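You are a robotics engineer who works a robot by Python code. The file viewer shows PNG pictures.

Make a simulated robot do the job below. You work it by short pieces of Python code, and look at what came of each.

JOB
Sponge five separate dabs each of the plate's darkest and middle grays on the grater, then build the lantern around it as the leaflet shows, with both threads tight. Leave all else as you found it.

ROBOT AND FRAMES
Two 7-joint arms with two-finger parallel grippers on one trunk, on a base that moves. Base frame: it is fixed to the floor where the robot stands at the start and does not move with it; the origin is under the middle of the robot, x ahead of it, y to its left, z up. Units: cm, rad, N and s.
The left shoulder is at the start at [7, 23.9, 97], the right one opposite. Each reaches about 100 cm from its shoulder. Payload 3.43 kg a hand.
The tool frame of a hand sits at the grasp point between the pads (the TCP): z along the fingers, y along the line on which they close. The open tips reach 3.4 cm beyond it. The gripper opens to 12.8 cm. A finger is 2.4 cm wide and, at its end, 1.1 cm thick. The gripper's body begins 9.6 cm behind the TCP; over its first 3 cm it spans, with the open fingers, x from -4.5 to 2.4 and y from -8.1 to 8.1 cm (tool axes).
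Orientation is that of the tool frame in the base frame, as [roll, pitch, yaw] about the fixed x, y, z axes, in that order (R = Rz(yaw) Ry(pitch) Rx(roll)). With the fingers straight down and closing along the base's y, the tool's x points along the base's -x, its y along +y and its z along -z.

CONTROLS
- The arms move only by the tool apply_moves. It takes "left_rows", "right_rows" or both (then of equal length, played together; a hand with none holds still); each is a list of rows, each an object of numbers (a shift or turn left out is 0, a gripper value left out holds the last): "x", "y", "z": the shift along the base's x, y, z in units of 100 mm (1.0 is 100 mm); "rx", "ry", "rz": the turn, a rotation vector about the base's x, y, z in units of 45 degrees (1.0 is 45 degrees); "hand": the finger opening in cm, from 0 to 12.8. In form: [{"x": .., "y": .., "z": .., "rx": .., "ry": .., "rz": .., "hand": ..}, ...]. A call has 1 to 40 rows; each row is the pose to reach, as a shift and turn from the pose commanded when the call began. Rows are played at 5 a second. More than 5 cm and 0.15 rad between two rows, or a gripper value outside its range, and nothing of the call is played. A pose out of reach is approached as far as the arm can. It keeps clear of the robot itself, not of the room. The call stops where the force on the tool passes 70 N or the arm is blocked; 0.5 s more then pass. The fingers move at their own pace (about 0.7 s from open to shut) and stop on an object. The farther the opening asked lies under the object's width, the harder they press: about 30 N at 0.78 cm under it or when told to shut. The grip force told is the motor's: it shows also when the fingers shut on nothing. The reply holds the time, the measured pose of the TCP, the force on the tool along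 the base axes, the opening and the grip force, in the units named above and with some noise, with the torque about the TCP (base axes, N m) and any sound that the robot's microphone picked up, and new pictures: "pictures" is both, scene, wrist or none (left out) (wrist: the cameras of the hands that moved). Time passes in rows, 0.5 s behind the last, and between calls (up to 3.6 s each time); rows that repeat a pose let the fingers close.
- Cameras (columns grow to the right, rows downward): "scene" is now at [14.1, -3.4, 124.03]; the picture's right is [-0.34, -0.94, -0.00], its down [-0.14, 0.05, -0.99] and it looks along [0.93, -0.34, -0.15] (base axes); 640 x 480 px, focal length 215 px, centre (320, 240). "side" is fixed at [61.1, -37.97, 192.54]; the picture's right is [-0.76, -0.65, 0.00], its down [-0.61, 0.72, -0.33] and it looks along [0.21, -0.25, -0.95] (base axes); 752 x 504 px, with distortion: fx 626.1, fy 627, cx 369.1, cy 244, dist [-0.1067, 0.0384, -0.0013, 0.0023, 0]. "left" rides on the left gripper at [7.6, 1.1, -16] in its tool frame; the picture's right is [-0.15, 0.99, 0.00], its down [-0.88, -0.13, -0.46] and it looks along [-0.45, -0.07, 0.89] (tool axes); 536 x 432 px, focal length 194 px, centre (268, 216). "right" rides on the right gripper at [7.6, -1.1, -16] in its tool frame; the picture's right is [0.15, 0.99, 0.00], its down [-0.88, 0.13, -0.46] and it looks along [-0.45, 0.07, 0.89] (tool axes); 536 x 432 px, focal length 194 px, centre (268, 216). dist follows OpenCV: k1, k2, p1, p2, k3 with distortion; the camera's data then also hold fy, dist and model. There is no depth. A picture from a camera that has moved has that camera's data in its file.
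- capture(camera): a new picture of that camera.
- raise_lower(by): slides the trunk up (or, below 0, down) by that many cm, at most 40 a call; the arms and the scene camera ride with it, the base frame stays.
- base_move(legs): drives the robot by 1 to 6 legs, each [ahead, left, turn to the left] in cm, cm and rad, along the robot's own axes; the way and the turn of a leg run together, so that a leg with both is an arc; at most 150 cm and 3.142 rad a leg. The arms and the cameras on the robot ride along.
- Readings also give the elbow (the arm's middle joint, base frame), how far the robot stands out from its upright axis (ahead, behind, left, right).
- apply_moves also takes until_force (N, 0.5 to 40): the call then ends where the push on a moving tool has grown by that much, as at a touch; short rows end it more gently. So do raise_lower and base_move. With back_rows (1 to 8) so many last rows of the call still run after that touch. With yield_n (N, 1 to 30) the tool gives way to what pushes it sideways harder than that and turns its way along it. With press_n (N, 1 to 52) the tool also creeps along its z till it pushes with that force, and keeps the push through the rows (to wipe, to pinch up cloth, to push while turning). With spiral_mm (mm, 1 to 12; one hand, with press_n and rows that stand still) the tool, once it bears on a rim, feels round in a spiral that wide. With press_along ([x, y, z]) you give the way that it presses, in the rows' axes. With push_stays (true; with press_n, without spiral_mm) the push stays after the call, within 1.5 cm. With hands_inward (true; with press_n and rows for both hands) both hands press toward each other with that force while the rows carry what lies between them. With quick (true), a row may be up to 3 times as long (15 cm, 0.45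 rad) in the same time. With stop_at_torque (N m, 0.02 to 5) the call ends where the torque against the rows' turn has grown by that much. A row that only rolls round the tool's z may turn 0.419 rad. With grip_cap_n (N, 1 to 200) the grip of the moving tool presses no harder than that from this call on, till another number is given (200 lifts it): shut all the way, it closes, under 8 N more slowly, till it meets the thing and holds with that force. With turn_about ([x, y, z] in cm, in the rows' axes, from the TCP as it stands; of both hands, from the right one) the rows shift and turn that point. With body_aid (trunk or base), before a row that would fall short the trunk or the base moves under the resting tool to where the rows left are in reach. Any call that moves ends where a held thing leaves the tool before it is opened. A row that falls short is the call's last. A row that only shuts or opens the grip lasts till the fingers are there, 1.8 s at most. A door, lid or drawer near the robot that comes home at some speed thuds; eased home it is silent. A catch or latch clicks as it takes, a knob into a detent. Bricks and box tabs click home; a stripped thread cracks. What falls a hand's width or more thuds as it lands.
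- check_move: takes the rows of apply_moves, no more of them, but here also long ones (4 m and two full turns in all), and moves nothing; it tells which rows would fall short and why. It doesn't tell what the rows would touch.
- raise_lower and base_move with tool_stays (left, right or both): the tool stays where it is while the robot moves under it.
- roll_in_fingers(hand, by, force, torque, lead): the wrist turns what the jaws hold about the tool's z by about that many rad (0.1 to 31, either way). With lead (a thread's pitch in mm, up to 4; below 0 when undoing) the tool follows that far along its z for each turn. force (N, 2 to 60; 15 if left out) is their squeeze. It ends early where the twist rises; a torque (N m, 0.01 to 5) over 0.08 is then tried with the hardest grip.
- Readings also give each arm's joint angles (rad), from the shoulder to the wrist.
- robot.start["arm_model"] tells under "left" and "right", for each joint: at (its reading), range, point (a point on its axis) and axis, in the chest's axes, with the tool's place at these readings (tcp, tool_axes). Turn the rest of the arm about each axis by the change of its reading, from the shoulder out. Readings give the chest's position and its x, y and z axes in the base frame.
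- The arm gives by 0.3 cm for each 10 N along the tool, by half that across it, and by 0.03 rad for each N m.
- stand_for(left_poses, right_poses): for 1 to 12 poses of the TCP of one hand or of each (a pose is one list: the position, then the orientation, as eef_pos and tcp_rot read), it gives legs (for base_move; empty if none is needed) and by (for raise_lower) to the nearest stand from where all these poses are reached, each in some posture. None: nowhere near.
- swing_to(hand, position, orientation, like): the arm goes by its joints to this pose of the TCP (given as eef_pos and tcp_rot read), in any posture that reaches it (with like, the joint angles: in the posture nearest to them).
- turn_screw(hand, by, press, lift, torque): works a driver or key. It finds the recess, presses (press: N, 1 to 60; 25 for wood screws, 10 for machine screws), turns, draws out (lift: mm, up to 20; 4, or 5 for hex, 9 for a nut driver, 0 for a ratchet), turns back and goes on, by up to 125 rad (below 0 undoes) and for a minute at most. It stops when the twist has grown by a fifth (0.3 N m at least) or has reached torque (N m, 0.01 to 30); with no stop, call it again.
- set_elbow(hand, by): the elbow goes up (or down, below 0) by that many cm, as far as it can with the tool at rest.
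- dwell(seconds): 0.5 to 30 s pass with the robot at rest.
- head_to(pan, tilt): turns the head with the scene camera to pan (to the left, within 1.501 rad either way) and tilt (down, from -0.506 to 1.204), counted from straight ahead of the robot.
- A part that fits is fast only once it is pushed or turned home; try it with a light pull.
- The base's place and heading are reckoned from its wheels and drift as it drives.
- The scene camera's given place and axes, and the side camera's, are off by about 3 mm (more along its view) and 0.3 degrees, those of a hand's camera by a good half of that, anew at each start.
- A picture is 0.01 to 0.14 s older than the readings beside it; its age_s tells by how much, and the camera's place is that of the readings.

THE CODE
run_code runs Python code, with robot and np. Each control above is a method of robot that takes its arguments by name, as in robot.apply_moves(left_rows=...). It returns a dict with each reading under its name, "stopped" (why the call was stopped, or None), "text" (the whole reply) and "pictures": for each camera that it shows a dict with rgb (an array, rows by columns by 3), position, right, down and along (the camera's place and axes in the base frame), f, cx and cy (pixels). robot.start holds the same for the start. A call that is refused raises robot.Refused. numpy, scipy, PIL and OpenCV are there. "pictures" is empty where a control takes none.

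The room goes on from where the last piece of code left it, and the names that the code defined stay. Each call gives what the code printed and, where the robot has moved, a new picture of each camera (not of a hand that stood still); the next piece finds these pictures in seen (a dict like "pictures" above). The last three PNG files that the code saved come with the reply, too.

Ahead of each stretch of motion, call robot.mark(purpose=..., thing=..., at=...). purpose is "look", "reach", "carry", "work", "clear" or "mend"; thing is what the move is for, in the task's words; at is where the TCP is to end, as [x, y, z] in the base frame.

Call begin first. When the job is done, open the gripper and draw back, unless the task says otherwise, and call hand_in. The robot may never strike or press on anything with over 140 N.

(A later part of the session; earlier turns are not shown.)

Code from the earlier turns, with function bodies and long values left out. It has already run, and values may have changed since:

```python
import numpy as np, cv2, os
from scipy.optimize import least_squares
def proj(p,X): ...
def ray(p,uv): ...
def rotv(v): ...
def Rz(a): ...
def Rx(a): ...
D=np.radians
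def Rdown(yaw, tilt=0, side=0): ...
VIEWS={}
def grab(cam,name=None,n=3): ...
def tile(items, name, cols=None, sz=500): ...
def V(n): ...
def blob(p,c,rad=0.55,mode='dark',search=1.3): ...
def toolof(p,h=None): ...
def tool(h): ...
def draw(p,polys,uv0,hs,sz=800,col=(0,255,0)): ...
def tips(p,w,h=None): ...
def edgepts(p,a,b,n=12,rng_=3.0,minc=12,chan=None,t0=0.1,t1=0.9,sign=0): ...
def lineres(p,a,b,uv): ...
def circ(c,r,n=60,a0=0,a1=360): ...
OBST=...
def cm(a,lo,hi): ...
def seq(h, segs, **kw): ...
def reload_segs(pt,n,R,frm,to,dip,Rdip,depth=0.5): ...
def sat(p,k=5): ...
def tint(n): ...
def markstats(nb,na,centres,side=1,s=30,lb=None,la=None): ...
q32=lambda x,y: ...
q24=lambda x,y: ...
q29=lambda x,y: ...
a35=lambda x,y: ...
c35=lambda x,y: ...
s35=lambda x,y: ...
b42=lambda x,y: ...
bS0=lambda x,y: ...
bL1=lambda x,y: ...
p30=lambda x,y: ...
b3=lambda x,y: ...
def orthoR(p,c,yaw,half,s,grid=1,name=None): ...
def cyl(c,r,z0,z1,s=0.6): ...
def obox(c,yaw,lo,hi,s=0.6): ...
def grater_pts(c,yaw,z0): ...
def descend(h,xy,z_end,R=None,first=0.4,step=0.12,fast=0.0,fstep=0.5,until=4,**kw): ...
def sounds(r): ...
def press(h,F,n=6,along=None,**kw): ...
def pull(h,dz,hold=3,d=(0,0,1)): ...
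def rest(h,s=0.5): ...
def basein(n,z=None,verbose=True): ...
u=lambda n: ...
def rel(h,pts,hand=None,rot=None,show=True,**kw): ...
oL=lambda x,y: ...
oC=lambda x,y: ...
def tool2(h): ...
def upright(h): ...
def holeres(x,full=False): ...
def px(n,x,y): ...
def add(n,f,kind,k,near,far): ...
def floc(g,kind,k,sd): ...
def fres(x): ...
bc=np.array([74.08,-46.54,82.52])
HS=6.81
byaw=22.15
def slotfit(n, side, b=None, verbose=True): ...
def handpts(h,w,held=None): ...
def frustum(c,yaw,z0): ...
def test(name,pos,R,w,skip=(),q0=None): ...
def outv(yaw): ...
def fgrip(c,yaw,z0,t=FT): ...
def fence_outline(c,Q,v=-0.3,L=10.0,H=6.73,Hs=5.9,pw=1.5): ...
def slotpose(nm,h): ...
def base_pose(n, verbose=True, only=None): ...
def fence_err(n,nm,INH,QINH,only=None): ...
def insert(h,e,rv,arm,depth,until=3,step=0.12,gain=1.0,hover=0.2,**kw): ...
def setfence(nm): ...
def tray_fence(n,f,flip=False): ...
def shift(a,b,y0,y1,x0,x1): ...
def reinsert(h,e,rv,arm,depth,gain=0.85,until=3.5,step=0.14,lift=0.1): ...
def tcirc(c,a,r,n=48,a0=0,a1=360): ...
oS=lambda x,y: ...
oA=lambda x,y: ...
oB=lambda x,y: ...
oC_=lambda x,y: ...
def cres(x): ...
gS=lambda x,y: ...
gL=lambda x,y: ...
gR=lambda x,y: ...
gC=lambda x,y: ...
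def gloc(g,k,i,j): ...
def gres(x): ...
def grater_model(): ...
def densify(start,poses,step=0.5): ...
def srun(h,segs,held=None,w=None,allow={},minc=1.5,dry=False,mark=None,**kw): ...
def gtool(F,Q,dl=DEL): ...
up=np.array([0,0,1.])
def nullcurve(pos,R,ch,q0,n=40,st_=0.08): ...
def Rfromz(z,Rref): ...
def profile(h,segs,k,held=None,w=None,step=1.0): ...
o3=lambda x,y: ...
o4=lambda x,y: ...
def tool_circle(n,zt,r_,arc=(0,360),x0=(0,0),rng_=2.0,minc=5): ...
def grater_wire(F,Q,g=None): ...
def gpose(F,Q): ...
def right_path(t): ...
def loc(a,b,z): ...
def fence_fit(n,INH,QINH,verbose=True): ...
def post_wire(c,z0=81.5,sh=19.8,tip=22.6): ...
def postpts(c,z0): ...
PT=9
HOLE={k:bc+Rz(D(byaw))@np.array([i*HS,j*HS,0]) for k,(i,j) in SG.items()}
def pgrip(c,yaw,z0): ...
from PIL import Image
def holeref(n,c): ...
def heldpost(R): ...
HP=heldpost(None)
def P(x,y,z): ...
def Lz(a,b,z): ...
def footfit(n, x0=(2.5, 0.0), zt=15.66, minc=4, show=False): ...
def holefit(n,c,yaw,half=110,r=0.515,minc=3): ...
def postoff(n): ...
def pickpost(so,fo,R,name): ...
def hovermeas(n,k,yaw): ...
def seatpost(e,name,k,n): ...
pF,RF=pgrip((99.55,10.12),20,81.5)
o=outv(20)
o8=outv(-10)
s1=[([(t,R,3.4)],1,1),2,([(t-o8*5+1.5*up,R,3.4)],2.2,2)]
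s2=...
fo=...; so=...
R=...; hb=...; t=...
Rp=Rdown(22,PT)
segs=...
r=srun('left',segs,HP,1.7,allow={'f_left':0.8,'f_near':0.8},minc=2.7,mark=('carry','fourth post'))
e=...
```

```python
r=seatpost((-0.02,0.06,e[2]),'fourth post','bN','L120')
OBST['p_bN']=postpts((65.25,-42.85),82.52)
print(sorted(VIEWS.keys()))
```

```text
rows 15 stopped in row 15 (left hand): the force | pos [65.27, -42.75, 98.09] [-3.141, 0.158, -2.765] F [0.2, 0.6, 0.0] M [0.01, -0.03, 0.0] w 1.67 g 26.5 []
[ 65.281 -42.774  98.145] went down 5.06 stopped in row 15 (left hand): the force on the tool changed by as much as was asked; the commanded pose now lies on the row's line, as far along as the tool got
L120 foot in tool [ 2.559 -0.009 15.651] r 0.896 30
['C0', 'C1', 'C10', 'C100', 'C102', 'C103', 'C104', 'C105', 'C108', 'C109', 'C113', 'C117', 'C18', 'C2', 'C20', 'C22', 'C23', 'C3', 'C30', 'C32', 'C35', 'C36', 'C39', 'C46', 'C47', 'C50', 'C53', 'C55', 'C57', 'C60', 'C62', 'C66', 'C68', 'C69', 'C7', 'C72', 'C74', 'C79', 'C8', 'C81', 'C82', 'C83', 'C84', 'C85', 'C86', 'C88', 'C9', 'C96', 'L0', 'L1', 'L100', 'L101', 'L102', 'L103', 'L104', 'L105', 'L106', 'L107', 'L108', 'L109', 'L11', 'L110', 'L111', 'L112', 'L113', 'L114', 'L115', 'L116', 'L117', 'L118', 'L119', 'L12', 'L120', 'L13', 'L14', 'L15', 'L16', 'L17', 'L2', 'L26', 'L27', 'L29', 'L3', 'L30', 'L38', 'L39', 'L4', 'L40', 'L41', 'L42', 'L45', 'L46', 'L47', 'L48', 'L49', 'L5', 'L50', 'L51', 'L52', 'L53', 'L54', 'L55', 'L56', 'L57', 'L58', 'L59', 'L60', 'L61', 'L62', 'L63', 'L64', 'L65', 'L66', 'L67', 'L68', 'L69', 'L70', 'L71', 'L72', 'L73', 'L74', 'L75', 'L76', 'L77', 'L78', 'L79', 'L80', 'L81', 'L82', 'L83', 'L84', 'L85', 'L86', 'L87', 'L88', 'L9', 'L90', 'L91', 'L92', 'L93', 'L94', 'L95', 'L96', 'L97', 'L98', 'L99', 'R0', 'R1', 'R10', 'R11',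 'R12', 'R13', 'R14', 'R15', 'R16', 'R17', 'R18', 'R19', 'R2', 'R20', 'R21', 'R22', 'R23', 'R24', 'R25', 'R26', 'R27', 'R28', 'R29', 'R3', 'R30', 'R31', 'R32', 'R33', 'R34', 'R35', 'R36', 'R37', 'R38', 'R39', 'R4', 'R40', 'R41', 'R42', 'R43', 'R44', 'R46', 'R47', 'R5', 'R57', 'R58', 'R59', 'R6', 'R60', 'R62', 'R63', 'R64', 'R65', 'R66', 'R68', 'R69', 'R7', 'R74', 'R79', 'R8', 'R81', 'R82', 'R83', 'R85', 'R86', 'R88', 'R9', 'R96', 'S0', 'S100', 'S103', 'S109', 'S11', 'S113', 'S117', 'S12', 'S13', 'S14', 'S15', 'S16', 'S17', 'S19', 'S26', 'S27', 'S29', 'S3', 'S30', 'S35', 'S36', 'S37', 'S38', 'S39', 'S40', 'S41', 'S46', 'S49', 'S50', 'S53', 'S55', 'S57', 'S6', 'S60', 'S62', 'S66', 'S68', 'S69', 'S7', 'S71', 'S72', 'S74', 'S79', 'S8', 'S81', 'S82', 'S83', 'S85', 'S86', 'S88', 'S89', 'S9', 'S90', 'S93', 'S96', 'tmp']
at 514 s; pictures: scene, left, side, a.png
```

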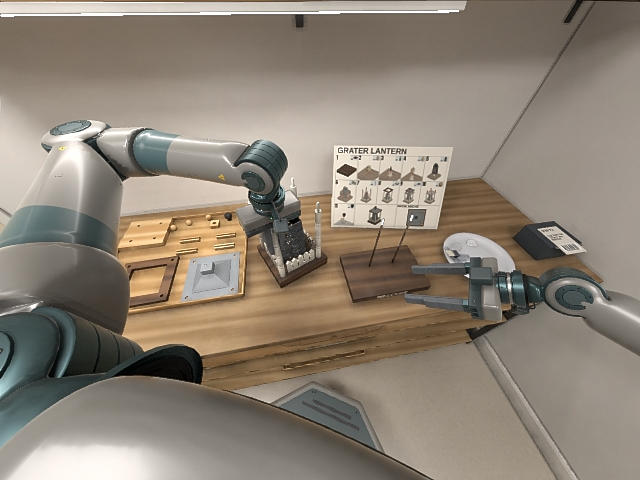

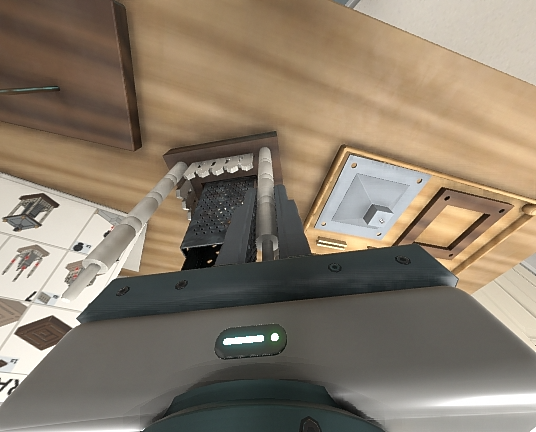

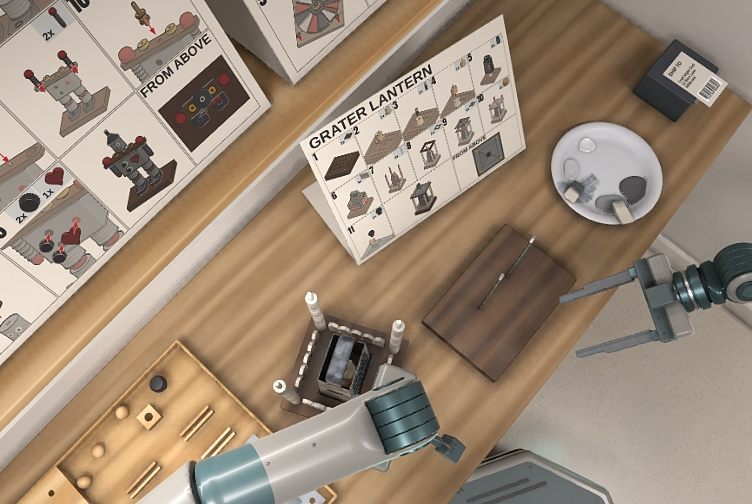

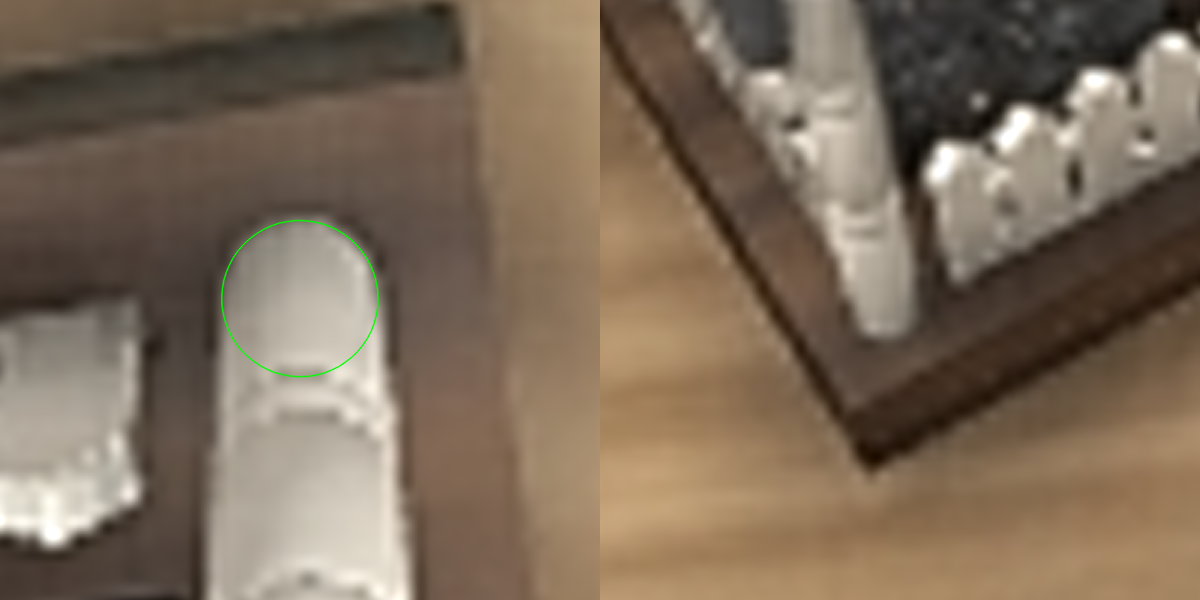

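```python
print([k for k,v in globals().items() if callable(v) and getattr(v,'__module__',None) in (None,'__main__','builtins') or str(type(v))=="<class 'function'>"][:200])
A=np.array([85.7,-63.7,79.3]); B=np.array([75.9,-104.6,79.3]); c=(A+B)/2+np.array([4,-1,12])
sc=[]
for n in VIEWS:
    try:
        p=V(n); d=c-p['position']; z=d@p['along']
        if z<5: continue
        uv=proj(p,c); h,w=p['rgb'].shape[:2]
        if 30<uv[0]<w-30 and 30<uv[1]<h-30: sc.append((round(p['f']/z*abs(d[0]*0.92-d[1]*0.22-d[2]*0.33)/np.linalg.norm(d),2),n,np.round(uv)))
    except Exception as ex: pass
sc.sort(key=lambda x:-x[0]); print(sc[:15])
s=grab('side','S120',n=8)
Image.fromarray(tile([(s,(410,150),125)],None,1,1250)).save('a.png')
```

```text
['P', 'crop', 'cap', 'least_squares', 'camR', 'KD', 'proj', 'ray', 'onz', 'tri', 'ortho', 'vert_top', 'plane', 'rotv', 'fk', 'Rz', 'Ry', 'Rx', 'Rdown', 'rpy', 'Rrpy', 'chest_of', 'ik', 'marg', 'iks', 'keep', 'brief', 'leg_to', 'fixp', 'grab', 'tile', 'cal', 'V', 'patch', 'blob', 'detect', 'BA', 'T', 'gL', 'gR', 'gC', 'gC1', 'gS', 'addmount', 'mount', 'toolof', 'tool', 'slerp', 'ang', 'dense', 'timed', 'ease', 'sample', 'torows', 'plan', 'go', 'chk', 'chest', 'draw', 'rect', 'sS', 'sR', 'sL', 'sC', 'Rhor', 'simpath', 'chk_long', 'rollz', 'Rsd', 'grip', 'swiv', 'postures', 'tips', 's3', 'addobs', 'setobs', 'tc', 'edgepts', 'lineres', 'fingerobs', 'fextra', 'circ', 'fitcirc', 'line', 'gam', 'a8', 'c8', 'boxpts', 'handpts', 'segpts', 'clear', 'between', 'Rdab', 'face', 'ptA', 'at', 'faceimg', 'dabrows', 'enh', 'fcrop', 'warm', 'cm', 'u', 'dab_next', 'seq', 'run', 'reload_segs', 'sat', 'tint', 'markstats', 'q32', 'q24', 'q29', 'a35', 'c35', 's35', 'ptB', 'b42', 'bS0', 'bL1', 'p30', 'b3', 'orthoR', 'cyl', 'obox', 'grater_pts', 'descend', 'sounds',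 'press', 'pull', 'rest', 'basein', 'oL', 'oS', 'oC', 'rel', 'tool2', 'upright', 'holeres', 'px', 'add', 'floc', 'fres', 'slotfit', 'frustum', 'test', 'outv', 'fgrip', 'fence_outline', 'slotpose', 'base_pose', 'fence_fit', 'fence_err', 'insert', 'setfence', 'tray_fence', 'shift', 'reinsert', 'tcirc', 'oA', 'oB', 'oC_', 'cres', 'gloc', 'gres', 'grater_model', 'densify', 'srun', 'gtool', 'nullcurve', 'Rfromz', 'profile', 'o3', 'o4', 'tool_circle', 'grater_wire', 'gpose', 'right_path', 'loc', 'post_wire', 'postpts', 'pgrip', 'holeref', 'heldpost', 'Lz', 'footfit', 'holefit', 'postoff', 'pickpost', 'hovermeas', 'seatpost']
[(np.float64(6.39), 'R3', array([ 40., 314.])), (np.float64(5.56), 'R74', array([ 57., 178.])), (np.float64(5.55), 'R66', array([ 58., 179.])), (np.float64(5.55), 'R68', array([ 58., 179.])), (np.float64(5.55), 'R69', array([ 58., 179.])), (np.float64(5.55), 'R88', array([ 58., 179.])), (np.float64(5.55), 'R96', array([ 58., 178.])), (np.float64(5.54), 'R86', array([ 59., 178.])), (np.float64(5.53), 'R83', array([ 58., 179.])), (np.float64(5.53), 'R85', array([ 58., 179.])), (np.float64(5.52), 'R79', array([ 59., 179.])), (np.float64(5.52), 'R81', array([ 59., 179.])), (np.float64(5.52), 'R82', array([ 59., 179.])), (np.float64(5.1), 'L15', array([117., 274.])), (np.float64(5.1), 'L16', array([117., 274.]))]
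at 514 s; pictures: a.png
```

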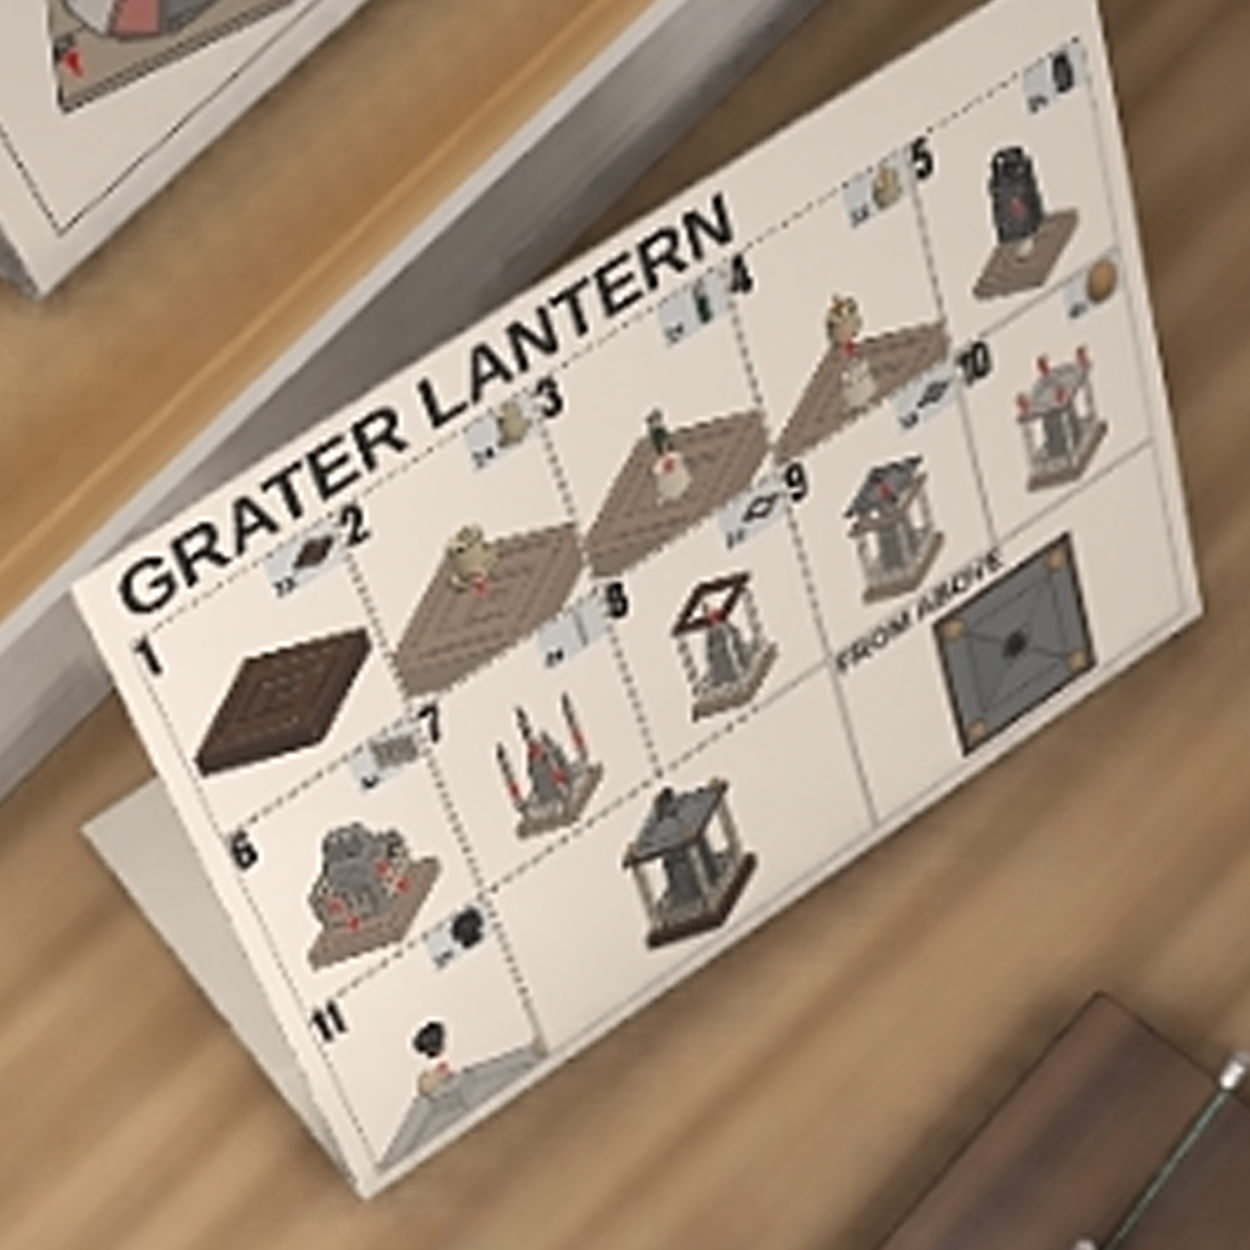

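```python
def sqpts(c,yaw,h): return np.array([np.array(c)+Rz(D(yaw))@np.array([i*h,j*h,0]) for i,j in ((1,1),(1,-1),(-1,-1),(-1,1),(1,1))])
def inview(p,X,m=3):
    X=np.array(X); 
    if (X-p['position'])@p['along']<2: return False
    uv=proj(p,X); h,w=p['rgb'].shape[:2]; return m<uv[0]<w-m and m<uv[1]<h-m
fc=np.array([73.48,0.74,80.7]); fyaw=-0.45
obs=[]
for n in ('L100','L101','L102','L113','L114','L115','L119','L120','L55','L60','L46'):
    p=V(n)
    for i,j in ((1,1),(1,-1),(-1,-1),(-1,1)):
        X=fc+Rz(D(fyaw))@np.array([i*HS,j*HS,0])
        if not inview(p,X,8): continue
        b=blob(p,X,0.5,'dark',0.8)
        if b is not None and b[1]>12 and 0.38<b[2]<0.65: obs.append((n,i,j,b[0],b[2]))
print([(o[0],o[1],o[2],round(o[4],2)) for o in obs])
names=sorted(set(o[0] for o in obs))
def res(x):
    o=[]
    for n,i,j,uv,r_ in obs:
        k=names.index(n); o.append((proj(V(n),x[:3]+Rz(D(x[3]))@np.array([i*x[4],j*x[4],0])+x[5+3*k:8+3*k])-uv)/0.25)
    o.append(x[5:]/0.09); return np.concatenate(o)
s=least_squares(res,np.r_[fc,fyaw,HS,np.zeros(3*len(names))],loss='soft_l1'); print(s.x[:5],np.median(np.abs(s.fun)))
fc=s.x[:3]; fyaw=s.x[3]
ims=[]
for n in ('L100','L114'):
    p=V(n); k=names.index(n); c=fc+s.x[5+3*k:8+3*k]
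    ims.append(draw(p,[sqpts(c,fyaw,8.75),sqpts(c,fyaw,5.3),sqpts(c-1.1*up,fyaw,8.75),sqpts(c-1.1*up,fyaw,5.3)]+[circ(q,0.52) for q in sqpts(c,fyaw,HS)[:4]],proj(p,c) if n=='L100' else (215,50),80,900))
Image.fromarray(np.hstack(ims)).save('a.png')
```

```text
[('L100', 1, 1, np.float32(0.47)), ('L100', 1, -1, np.float32(0.48)), ('L100', -1, -1, np.float32(0.49)), ('L100', -1, 1, np.float32(0.47)), ('L101', 1, 1, np.float32(0.47)), ('L101', 1, -1, np.float32(0.49)), ('L101', -1, -1, np.float32(0.49)), ('L101', -1, 1, np.float32(0.48)), ('L102', 1, 1, np.float32(0.47)), ('L102', 1, -1, np.float32(0.5)), ('L102', -1, -1, np.float32(0.46)), ('L102', -1, 1, np.float32(0.47)), ('L113', 1, 1, np.float32(0.51)), ('L113', 1, -1, np.float32(0.46)), ('L114', 1, 1, np.float32(0.51)), ('L114', 1, -1, np.float32(0.48)), ('L115', 1, -1, np.float32(0.47)), ('L119', 1, 1, np.float32(0.48)), ('L119', 1, -1, np.float32(0.48)), ('L119', -1, -1, np.float32(0.47)), ('L119', -1, 1, np.float32(0.48)), ('L120', 1, 1, np.float32(0.48)), ('L120', 1, -1, np.float32(0.49)), ('L120', -1, -1, np.float32(0.48)), ('L120', -1, 1, np.float32(0.48)), ('L60', 1, 1, np.float32(0.51)), ('L60', -1, 1, np.float32(0.48)), ('L46', 1, 1, np.float32(0.49)), ('L46', 1, -1, np.float32(0.51))]
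[73.293  0.778 80.719 -0.266  6.817] 0.2798570421933846
at 514 s; pictures: a.png
```

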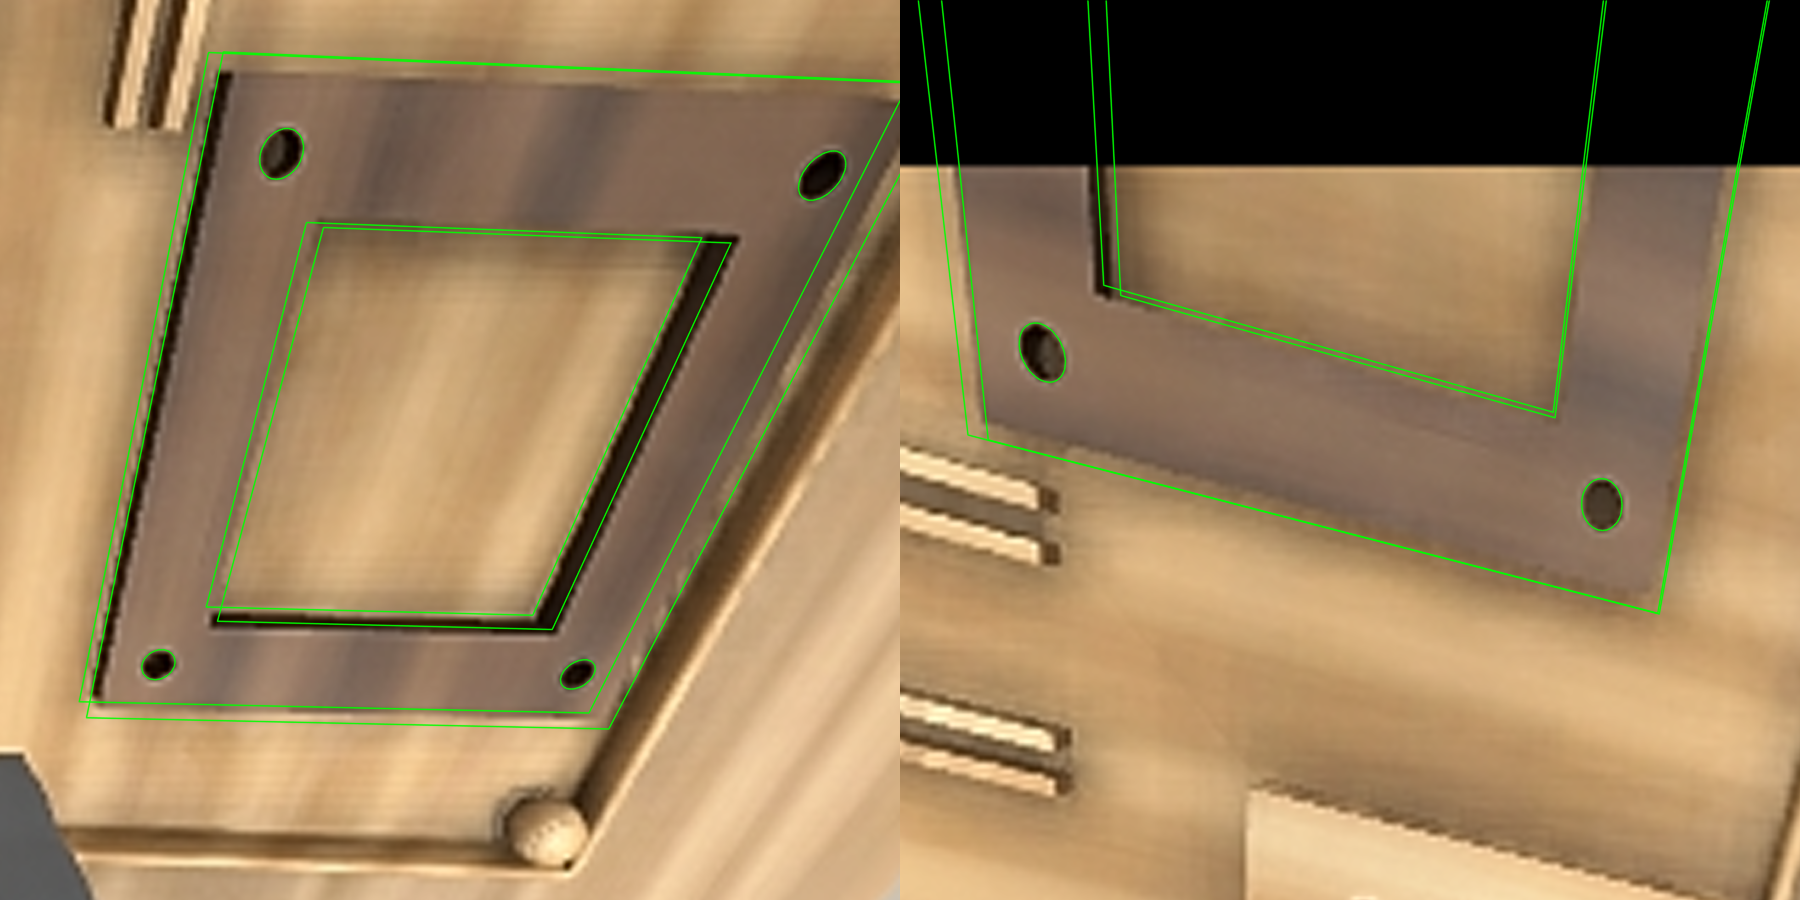

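```python
FO,FI=8.4,5.43
def framepts(c,yaw,th=1.15,st_=0.6):
    g=np.arange(-FO,FO+0.01,st_); X,Y=np.meshgrid(g,g); m=(np.maximum(abs(X),abs(Y))>=FI-0.05); q=np.stack([X[m],Y[m],0*X[m]],1)
    return np.vstack([q,q-th*up])@Rz(D(yaw)).T+np.array(c)
OBST['frame']=framepts(fc,fyaw); OBST['bead4']=cyl((64,13),1.2,79.6,82,0.5)
t,R=tool('left')
RG=Rdown(fyaw,0); g=fc+Rz(D(fyaw))@np.array([0,6.92,0]); g[2]=83.15; print(g)
s1=[([(t,R,3.4)],1,1),2,([(t+outv(22)*1.2+12.5*up,R,3.4)],3.6,2)]
s2=[([(P(65.5,-30,110),Rdown(18,7),3.6,5),(P(72,0,96),Rdown(2,1),5.5,7),(g+5*up,RG,5.5,2),(g+1.3*up,RG,5.5)],4,4)]
for k in ('p_bN','p_bL','grater','frame'): profile('left',s1+s2,k,None,None,step=3)
r=srun('left',s1,allow={'p_bN':0.6,'grater':1.8},minc=2.3,mark=('clear','fourth post'))
if r: r=srun('left',s2,allow={'p_bN':1.3,'frame':0.9,'table':1.5},minc=2.5,mark=('reach','frame'))
def framefit(n,c,yaw,zs=0.08,verbose=True,only=None):
    p=V(n); ob=[]
    for i,j in ((1,1),(1,-1),(-1,-1),(-1,1)):
        if only and (i,j) not in only: continue
        X=np.array(c)+Rz(D(yaw))@np.array([i*HS,j*HS,0])
        if not inview(p,X,8): continue
        b=blob(p,X,0.5,'dark',0.8)
        if b is not None and b[1]>10 and 0.38<b[2]<0.62: ob.append((i,j,b[0]))
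    def f_(x): return np.r_[np.concatenate([(proj(p,x[:3]+Rz(D(x[3]))@np.array([i*6.817,j*6.817,0]))-uv)/0.2 for i,j,uv in ob]),(x[2]-c[2])/zs]
    s=least_squares(f_,np.r_[c,yaw],loss='soft_l1')
    if verbose: print(n,'frame',s.x,[(o[0],o[1]) for o in ob],'res px',np.round(np.abs(s.fun[:-1]).max()*0.2,2))
    return s.x
if r:
    grab('left','L121'); grab('side','S121',n=6); grab('scene','C121',n=6); grab('right','R121',n=6); x=framefit('L121',fc,fyaw); t,R=toolof(VIEWS['L121']); print(t,R.T@(x[:3]-t))
    p=V('L121'); Image.fromarray(draw(p,[sqpts(x[:3],x[3],FO),sqpts(x[:3],x[3],FI)]+[circ(q,0.5) for q in sqpts(x[:3],x[3],HS)[:4]]+tips(VIEWS['L121'],5.5,'left'),(200,170),160,1000)).save('a.png')
```

```text
[73.325  7.698 83.15 ]
p_bN [0.7, 0.7, 0.7, 0.8, 0.8, 0.8, 0.8, 1.0, 1.2, 1.3, 2.4, 2.0, 1.7, 2.5, 4.1, 5.9, 7.7, 9.5, 11.2, 12.8, 14.2, 15.1, 15.9, 16.9, 18.0, 19.3, 20.6, 22.1, 23.6, 25.2, 26.8, 28.5, 30.1, 31.6, 33.1, 34.7, 36.1, 37.6, 38.9, 40.3, 41.8, 41.9, 41.9]
p_bL [10.6, 10.6, 10.6, 11.2, 11.4, 11.5, 11.7, 11.9, 12.2, 12.6, 12.9, 12.4, 11.5, 10.5, 10.2, 10.1, 10.3, 10.8, 11.4, 12.2, 13.0, 14.0, 14.6, 15.1, 15.7, 16.5, 17.5, 18.6, 19.8, 21.1, 22.4, 23.9, 25.3, 26.8, 28.1, 29.5, 30.8, 32.2, 33.5, 34.8, 36.2, 36.3, 36.3]
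grater [2.4, 2.4, 2.4, 2.6, 2.9, 3.9, 4.4, 4.8, 5.7, 6.8, 8.1, 7.8, 7.7, 8.3, 9.2, 10.3, 11.5, 12.8, 13.9, 15.2, 16.4, 17.7, 19.1, 20.5, 21.4, 22.2, 23.2, 24.3, 25.5, 26.7, 28.1, 29.5, 30.9, 32.3, 33.7, 35.2, 36.5, 37.7, 38.8, 40.1, 41.4, 41.4, 41.3]
frame [35.0, 35.0, 35.0, 35.7, 36.5, 37.3, 38.2, 39.1, 40.0, 41.0, 42.0, 41.3, 39.8, 37.6, 36.2, 34.8, 33.3, 31.9, 30.3, 28.8, 27.2, 25.7, 24.2, 22.8, 21.4, 20.1, 18.9, 17.9, 17.0, 16.2, 15.4, 14.6, 13.7, 12.8, 11.8, 10.9, 9.6, 8.3, 7.0, 5.6, 3.4, 1.8, 1.3]
8 rows; clearance {'grater': (2.4, (65, -43, 98)), 'p_bN': (0.7, (65, -43, 98))}
None [64.13, -43.14, 110.59] [-3.141, 0.156, -2.765] F [-0.4, 0.0, -0.2] w 3.37 q [1.881, 0.901, -1.473, 2.374, -1.299, 1.784, -0.721] elb [73.3, -13.47, 129.53] []
19 rows; clearance {'p_bN': (1.6, (64, -40, 110)), 'frame': (1.3, (73, 8, 84)), 'table': (1.8, (73, 8, 84))}
None [73.67, 7.87, 84.62] [3.139, -0.001, 3.141] F [-0.6, 0.3, 0.0] w 5.47 q [1.676, 1.997, -1.944, 1.785, -1.679, 1.309, -2.77] elb [42.11, 16.13, 116.95] []
L121 frame [73.304  0.793 80.776 -0.194] [(1, 1), (1, -1), (-1, -1), (-1, 1)] res px 0.15
[73.627  7.907 84.59 ] [ 0.326 -7.125  3.795]
at 521 s; pictures: scene, left, side, a.png
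```

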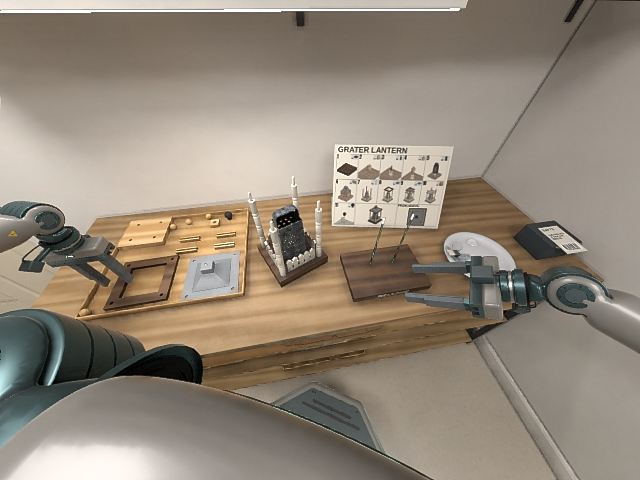

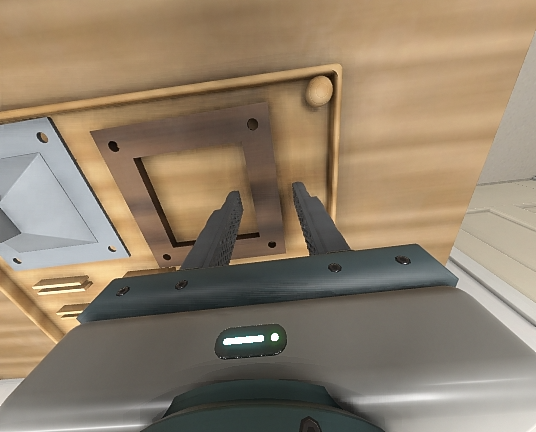

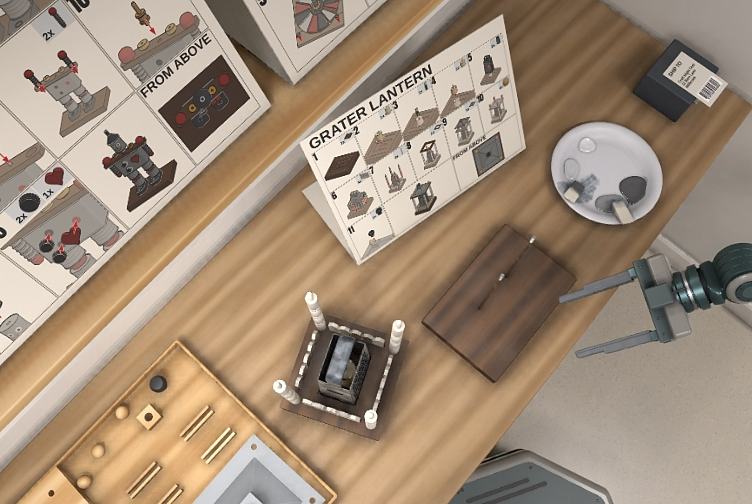

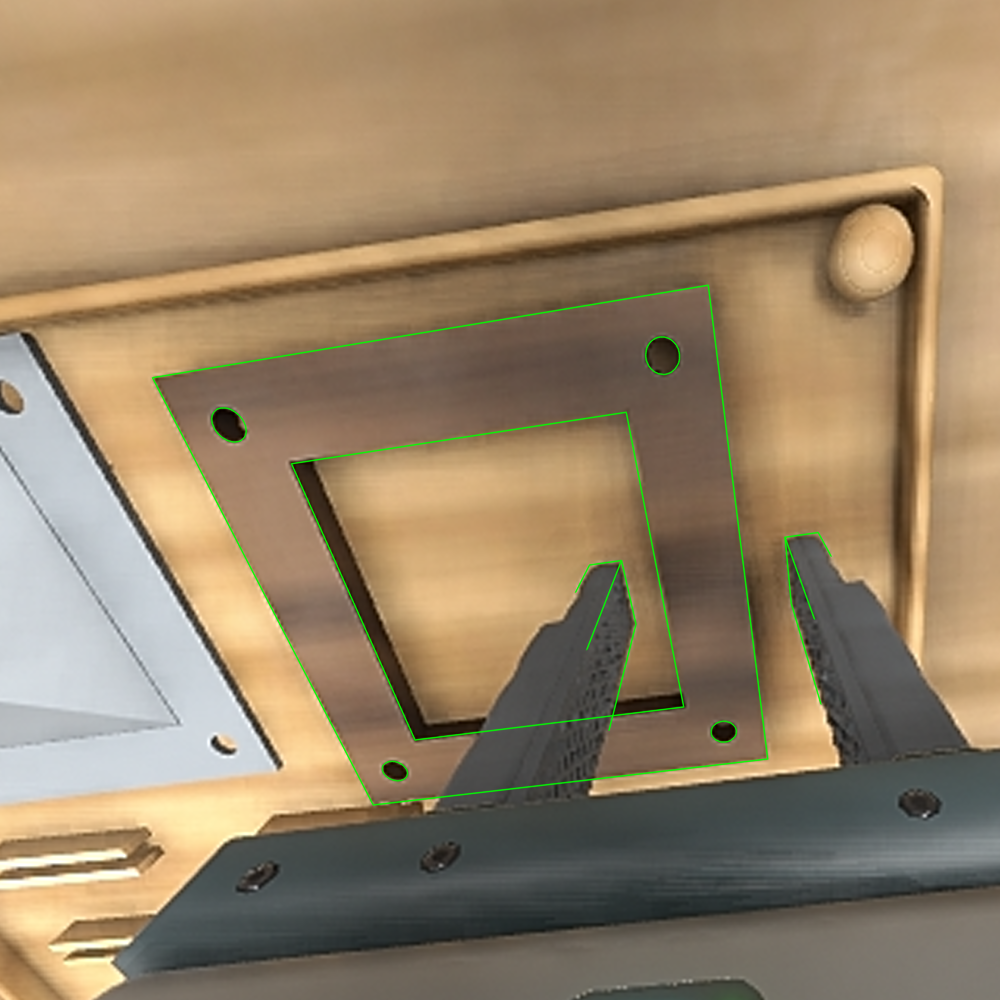

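```python
p=V('L121'); Q=sqpts(x[:3],x[3],FI); 
for th in (1.0,1.2):
    uv=edgepts(p,Q[1]-th*up,Q[2]-th*up,12,2.5,5,None,0.2,0.8); print(th,np.median(lineres(p,Q[1]-th*up,Q[2]-th*up,uv)))
uv=edgepts(p,Q[1],Q[2],12,2,3,None,0.2,0.8); print('top',np.median(lineres(p,Q[1],Q[2],uv)))
print(bc,byaw)
PIN={k:np.array([HOLE[k][0],HOLE[k][1],105.3]) for k in HOLE}
ims=[]
for n,hs in (('S121',14),('C121',9),('R121',12)):
    p=V(n); ims.append(np.hstack([draw(p,[circ(q,0.45,20),circ(q-2.8*up,0.9,24),np.array([q,q-22.8*up])],proj(p,q-1.4*up),hs,400) for q in PIN.values()]))
Image.fromarray(np.vstack(ims)).save('a.png')
```

```text
1.0 0.3999999999999614
1.2 -0.6500000000000048
top -0.45000000000000584
[ 74.08 -46.54  82.52] 22.15
at 521 s; pictures: a.png
```

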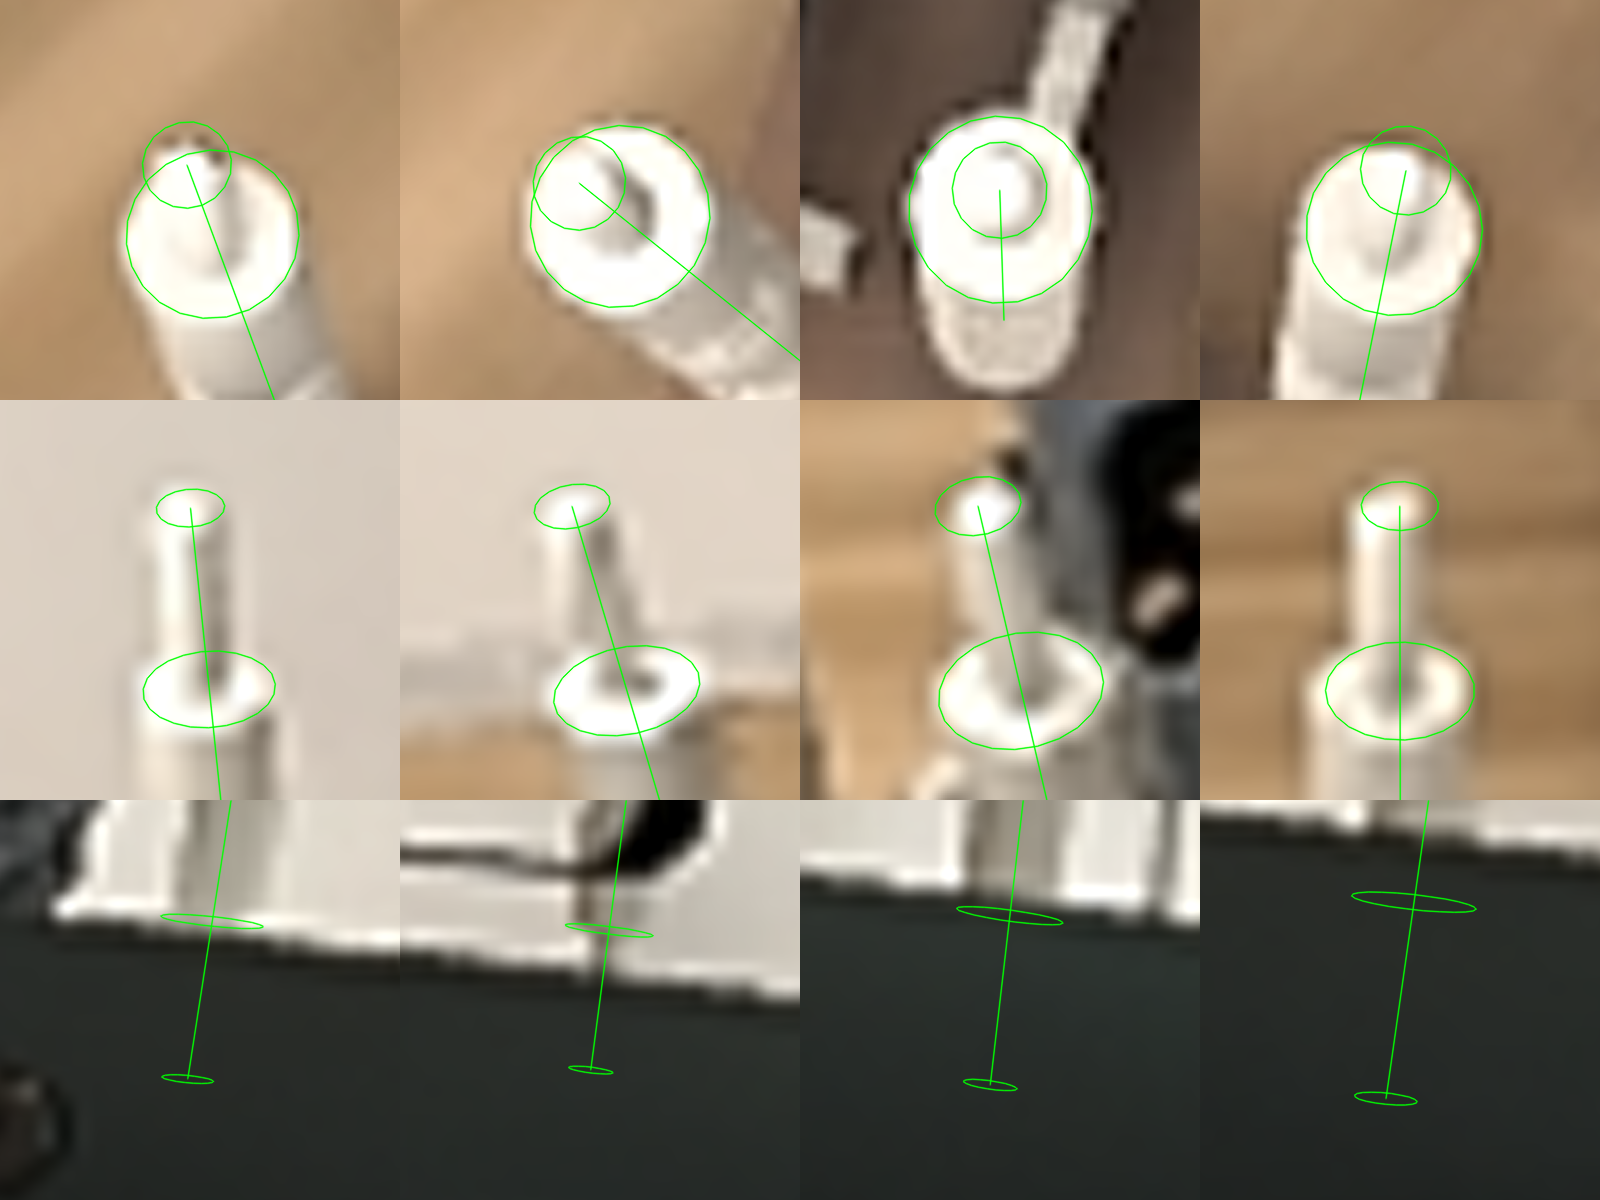

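```python
t,R=toolof(VIEWS['L121']); tgt=x[:3]+Rz(D(x[3]))@np.array([0,6.92,0]); d=(tgt-t)*0.9; d[2]=0; print(d)
robot.mark(purpose='reach',thing='frame',at=[73.3,7.7,83.15])
r=rel('left',[d*0.6-0.5*up,d-0.95*up,d-1.25*up,d-1.42*up],hand=[5.2,4.8,4.4,4.2],until_force=3)
if not r['stopped']:
    r=rel('left',[(0,0,0)]*4,hand=[3.2,1.9,1.9,1.9])
    grab('left','L122'); x=framefit('L122',x[:3],x[3]); t,R=toolof(VIEWS['L122']); print(t,R.T@(x[:3]-t))
```

```text
[-0.27  -0.175  0.   ]
rows 4 None | pos [73.04, 7.58, 83.17] [3.14, -0.001, -3.14] F [0.7, -0.5, -0.6] M [-0.03, 0.01, 0.01] w 4.19 g 0.1 []
rows 4 None | pos [73.04, 7.63, 83.15] [3.14, -0.002, 3.141] F [-0.2, 0.1, 1.0] M [0.11, -0.09, 0.07] w 2.83 g 27.6 []
L122 frame [73.271  0.715 80.688 -0.274] [(1, 1), (1, -1), (-1, -1), (-1, 1)] res px 0.17
[73.082  7.678 83.065] [-0.202 -6.969  2.357]
at 524 s; pictures: scene, left, side
```

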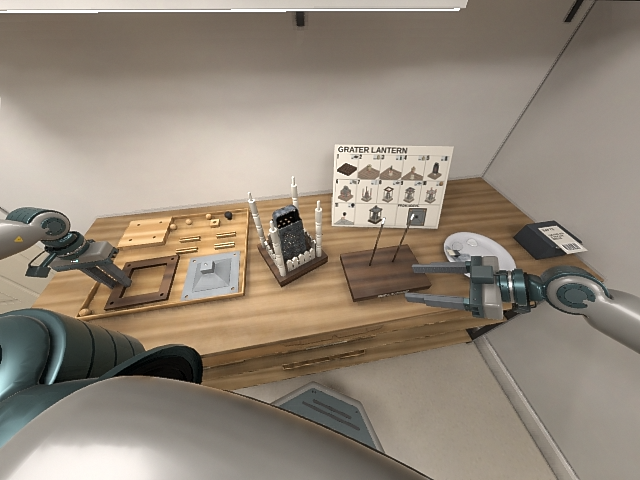

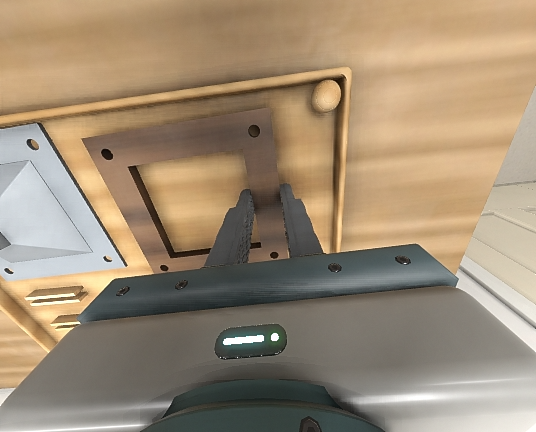

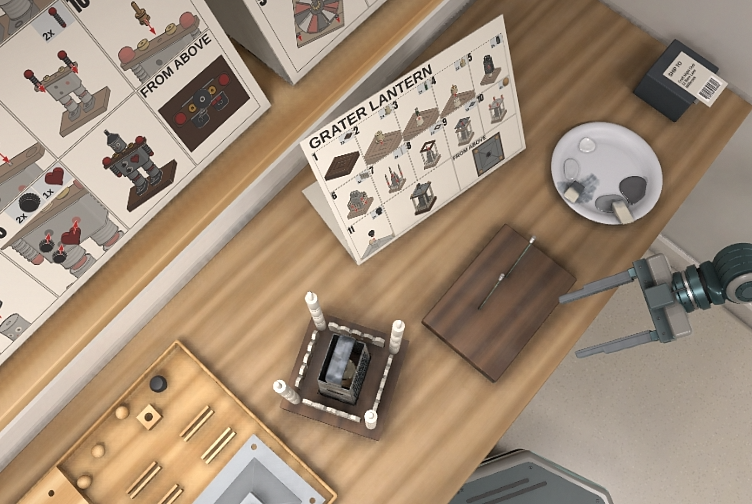

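```python
t,R=toolof(VIEWS['L122']); HF=(framepts(x[:3],x[3])-t)@R; OBST.pop('frame',None)
FT0=np.r_[R.T@(x[:3]-t),0,0,0]
def frame_tool(n,x0,verbose=True,show=None):
    # 6-DOF pose of the held frame (top face) in the tool frame, from its holes and top edges
    p=V(n); t,R=toolof(VIEWS[n]); x=np.array(x0,float)
    def W(x,q): return (np.atleast_2d(q)@rotv(x[3:]).T+x[:3])@R.T+t
    for it in range(3):
        ob=[]; ed=[]
        for i,j in ((1,1),(1,-1),(-1,-1),(-1,1)):
            C=W(x,circ([i*6.817,j*6.817,0],0.5,17)); uv=np.vstack([edgepts(p,C[k],C[k+1],1,2.0 if it==0 else 1.2,3,None,0.5,0.5) for k in range(16)]) 
            if len(uv)>=6: ob.append((i,j,uv))
        E=[((FO,-FO),(FO,FO),0.05,0.95),((-FO,-FO),(FO,-FO),0.05,0.95),((-FI,FI),(FI,FI),0.75,0.97),((FI,-FI),(FI,FI),0.05,0.95),((-FO,FO),(FO,FO),0.65,0.95),((-FI,-FI),(FI,-FI),0.1,0.95)]
        for a,b,t0,t1 in E:
            a=np.r_[a,0];b=np.r_[b,0]; uv=edgepts(p,W(x,a)[0],W(x,b)[0],14,2.5 if it==0 else 1.2,3,None,t0,t1); ed.append((a,b,uv))
        def res(y):
            o=[]; Ry_=rotv(y[3:6])
            for i,j,uv in ob:
                for u_ in uv:
                    oo,d=ray(p,u_); oo=Ry_.T@(R.T@(oo-t)-y[:3]); d=Ry_.T@R.T@d; q=oo-d*oo[2]/d[2]; o.append((np.hypot(q[0]-i*6.817,q[1]-j*6.817)-0.49)/0.035)
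            for a,b,uv in ed:
                a=a.copy(); b=b.copy()
                for v in (a,b):
                    for k in (0,1): v[k]=np.sign(v[k])*(y[6] if abs(v[k])>7 else y[7])
                if len(uv): o+=list(lineres(p,W(y[:6],a)[0],W(y[:6],b)[0],uv)/0.35)
            return np.r_[o,(y[6]-FO)/0.03,(y[7]-FI)/0.03]
        s=least_squares(res,np.r_[x,FO,FI],loss='cauchy'); x=s.x[:6]
    if verbose: print(n,'frame in tool',x[:3],'rot deg',np.degrees(x[3:]),s.x[6:],[len(o[2]) for o in ob],[len(e_[2]) for e_ in ed],round(float(np.median(np.abs(s.fun))),2))
    polys=[W(x,sqpts((0,0,0),0,FO)),W(x,sqpts((0,0,0),0,FI))]+[W(x,circ([i*6.817,j*6.817,0],0.49,25)) for i,j in ((1,1),(1,-1),(-1,-1),(-1,1))]
    return x,polys
FT0,_=frame_tool('L122',FT0)
t,R=tool('left')
segs=[([(t+9*up,R,None,4),(P(72.5,-4,106),Rdown(9,0),None,6),(P(71,-17,112),Rdown(18,0))],3.2,4),1]
r=srun('left',segs,HF,2.9,allow={'table':0.2},minc=2.5,mark=('carry','frame'))
if r:
    grab('left','L123'); grab('scene','C123'); FT,polys=frame_tool('L123',FT0); print(r['left_moment'])
    Image.fromarray(draw(V('L123'),polys+sum([[circ(q,0.45,20),circ(q-2.8*up,0.9,24)] for q in PIN.values()],[]),(170,190),170,1100)).save('a.png')
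```

```text
L122 frame in tool [-0.203 -6.976  2.372] rot deg [ 0.156 -0.193  0.267] [8.413 5.499] [16, 16, 16, 16] [12, 13, 11, 11, 9, 14] 0.29
17 rows; clearance {'roof': (3.6, (73, 8, 84)), 'bead4': (2.8, (73, 8, 85)), 'table': (0.7, (73, 8, 83))}
None [71.15, -16.88, 112.03] [-3.14, -0.001, -2.828] F [0.7, 0.1, -1.1] w 2.83 q [1.599, 1.621, -1.103, 2.19, -1.271, 1.965, -1.637] elb [56.58, 10.46, 121.72] []
L123 frame in tool [-0.195 -6.963  2.36 ] rot deg [ 0.275 -0.175  0.221] [8.406 5.498] [16, 16, 16, 16] [14, 11, 14, 14, 14, 14] 0.35
[0.06, 0.02, 0.01]
at 528 s; pictures: scene, left, side, a.png
```

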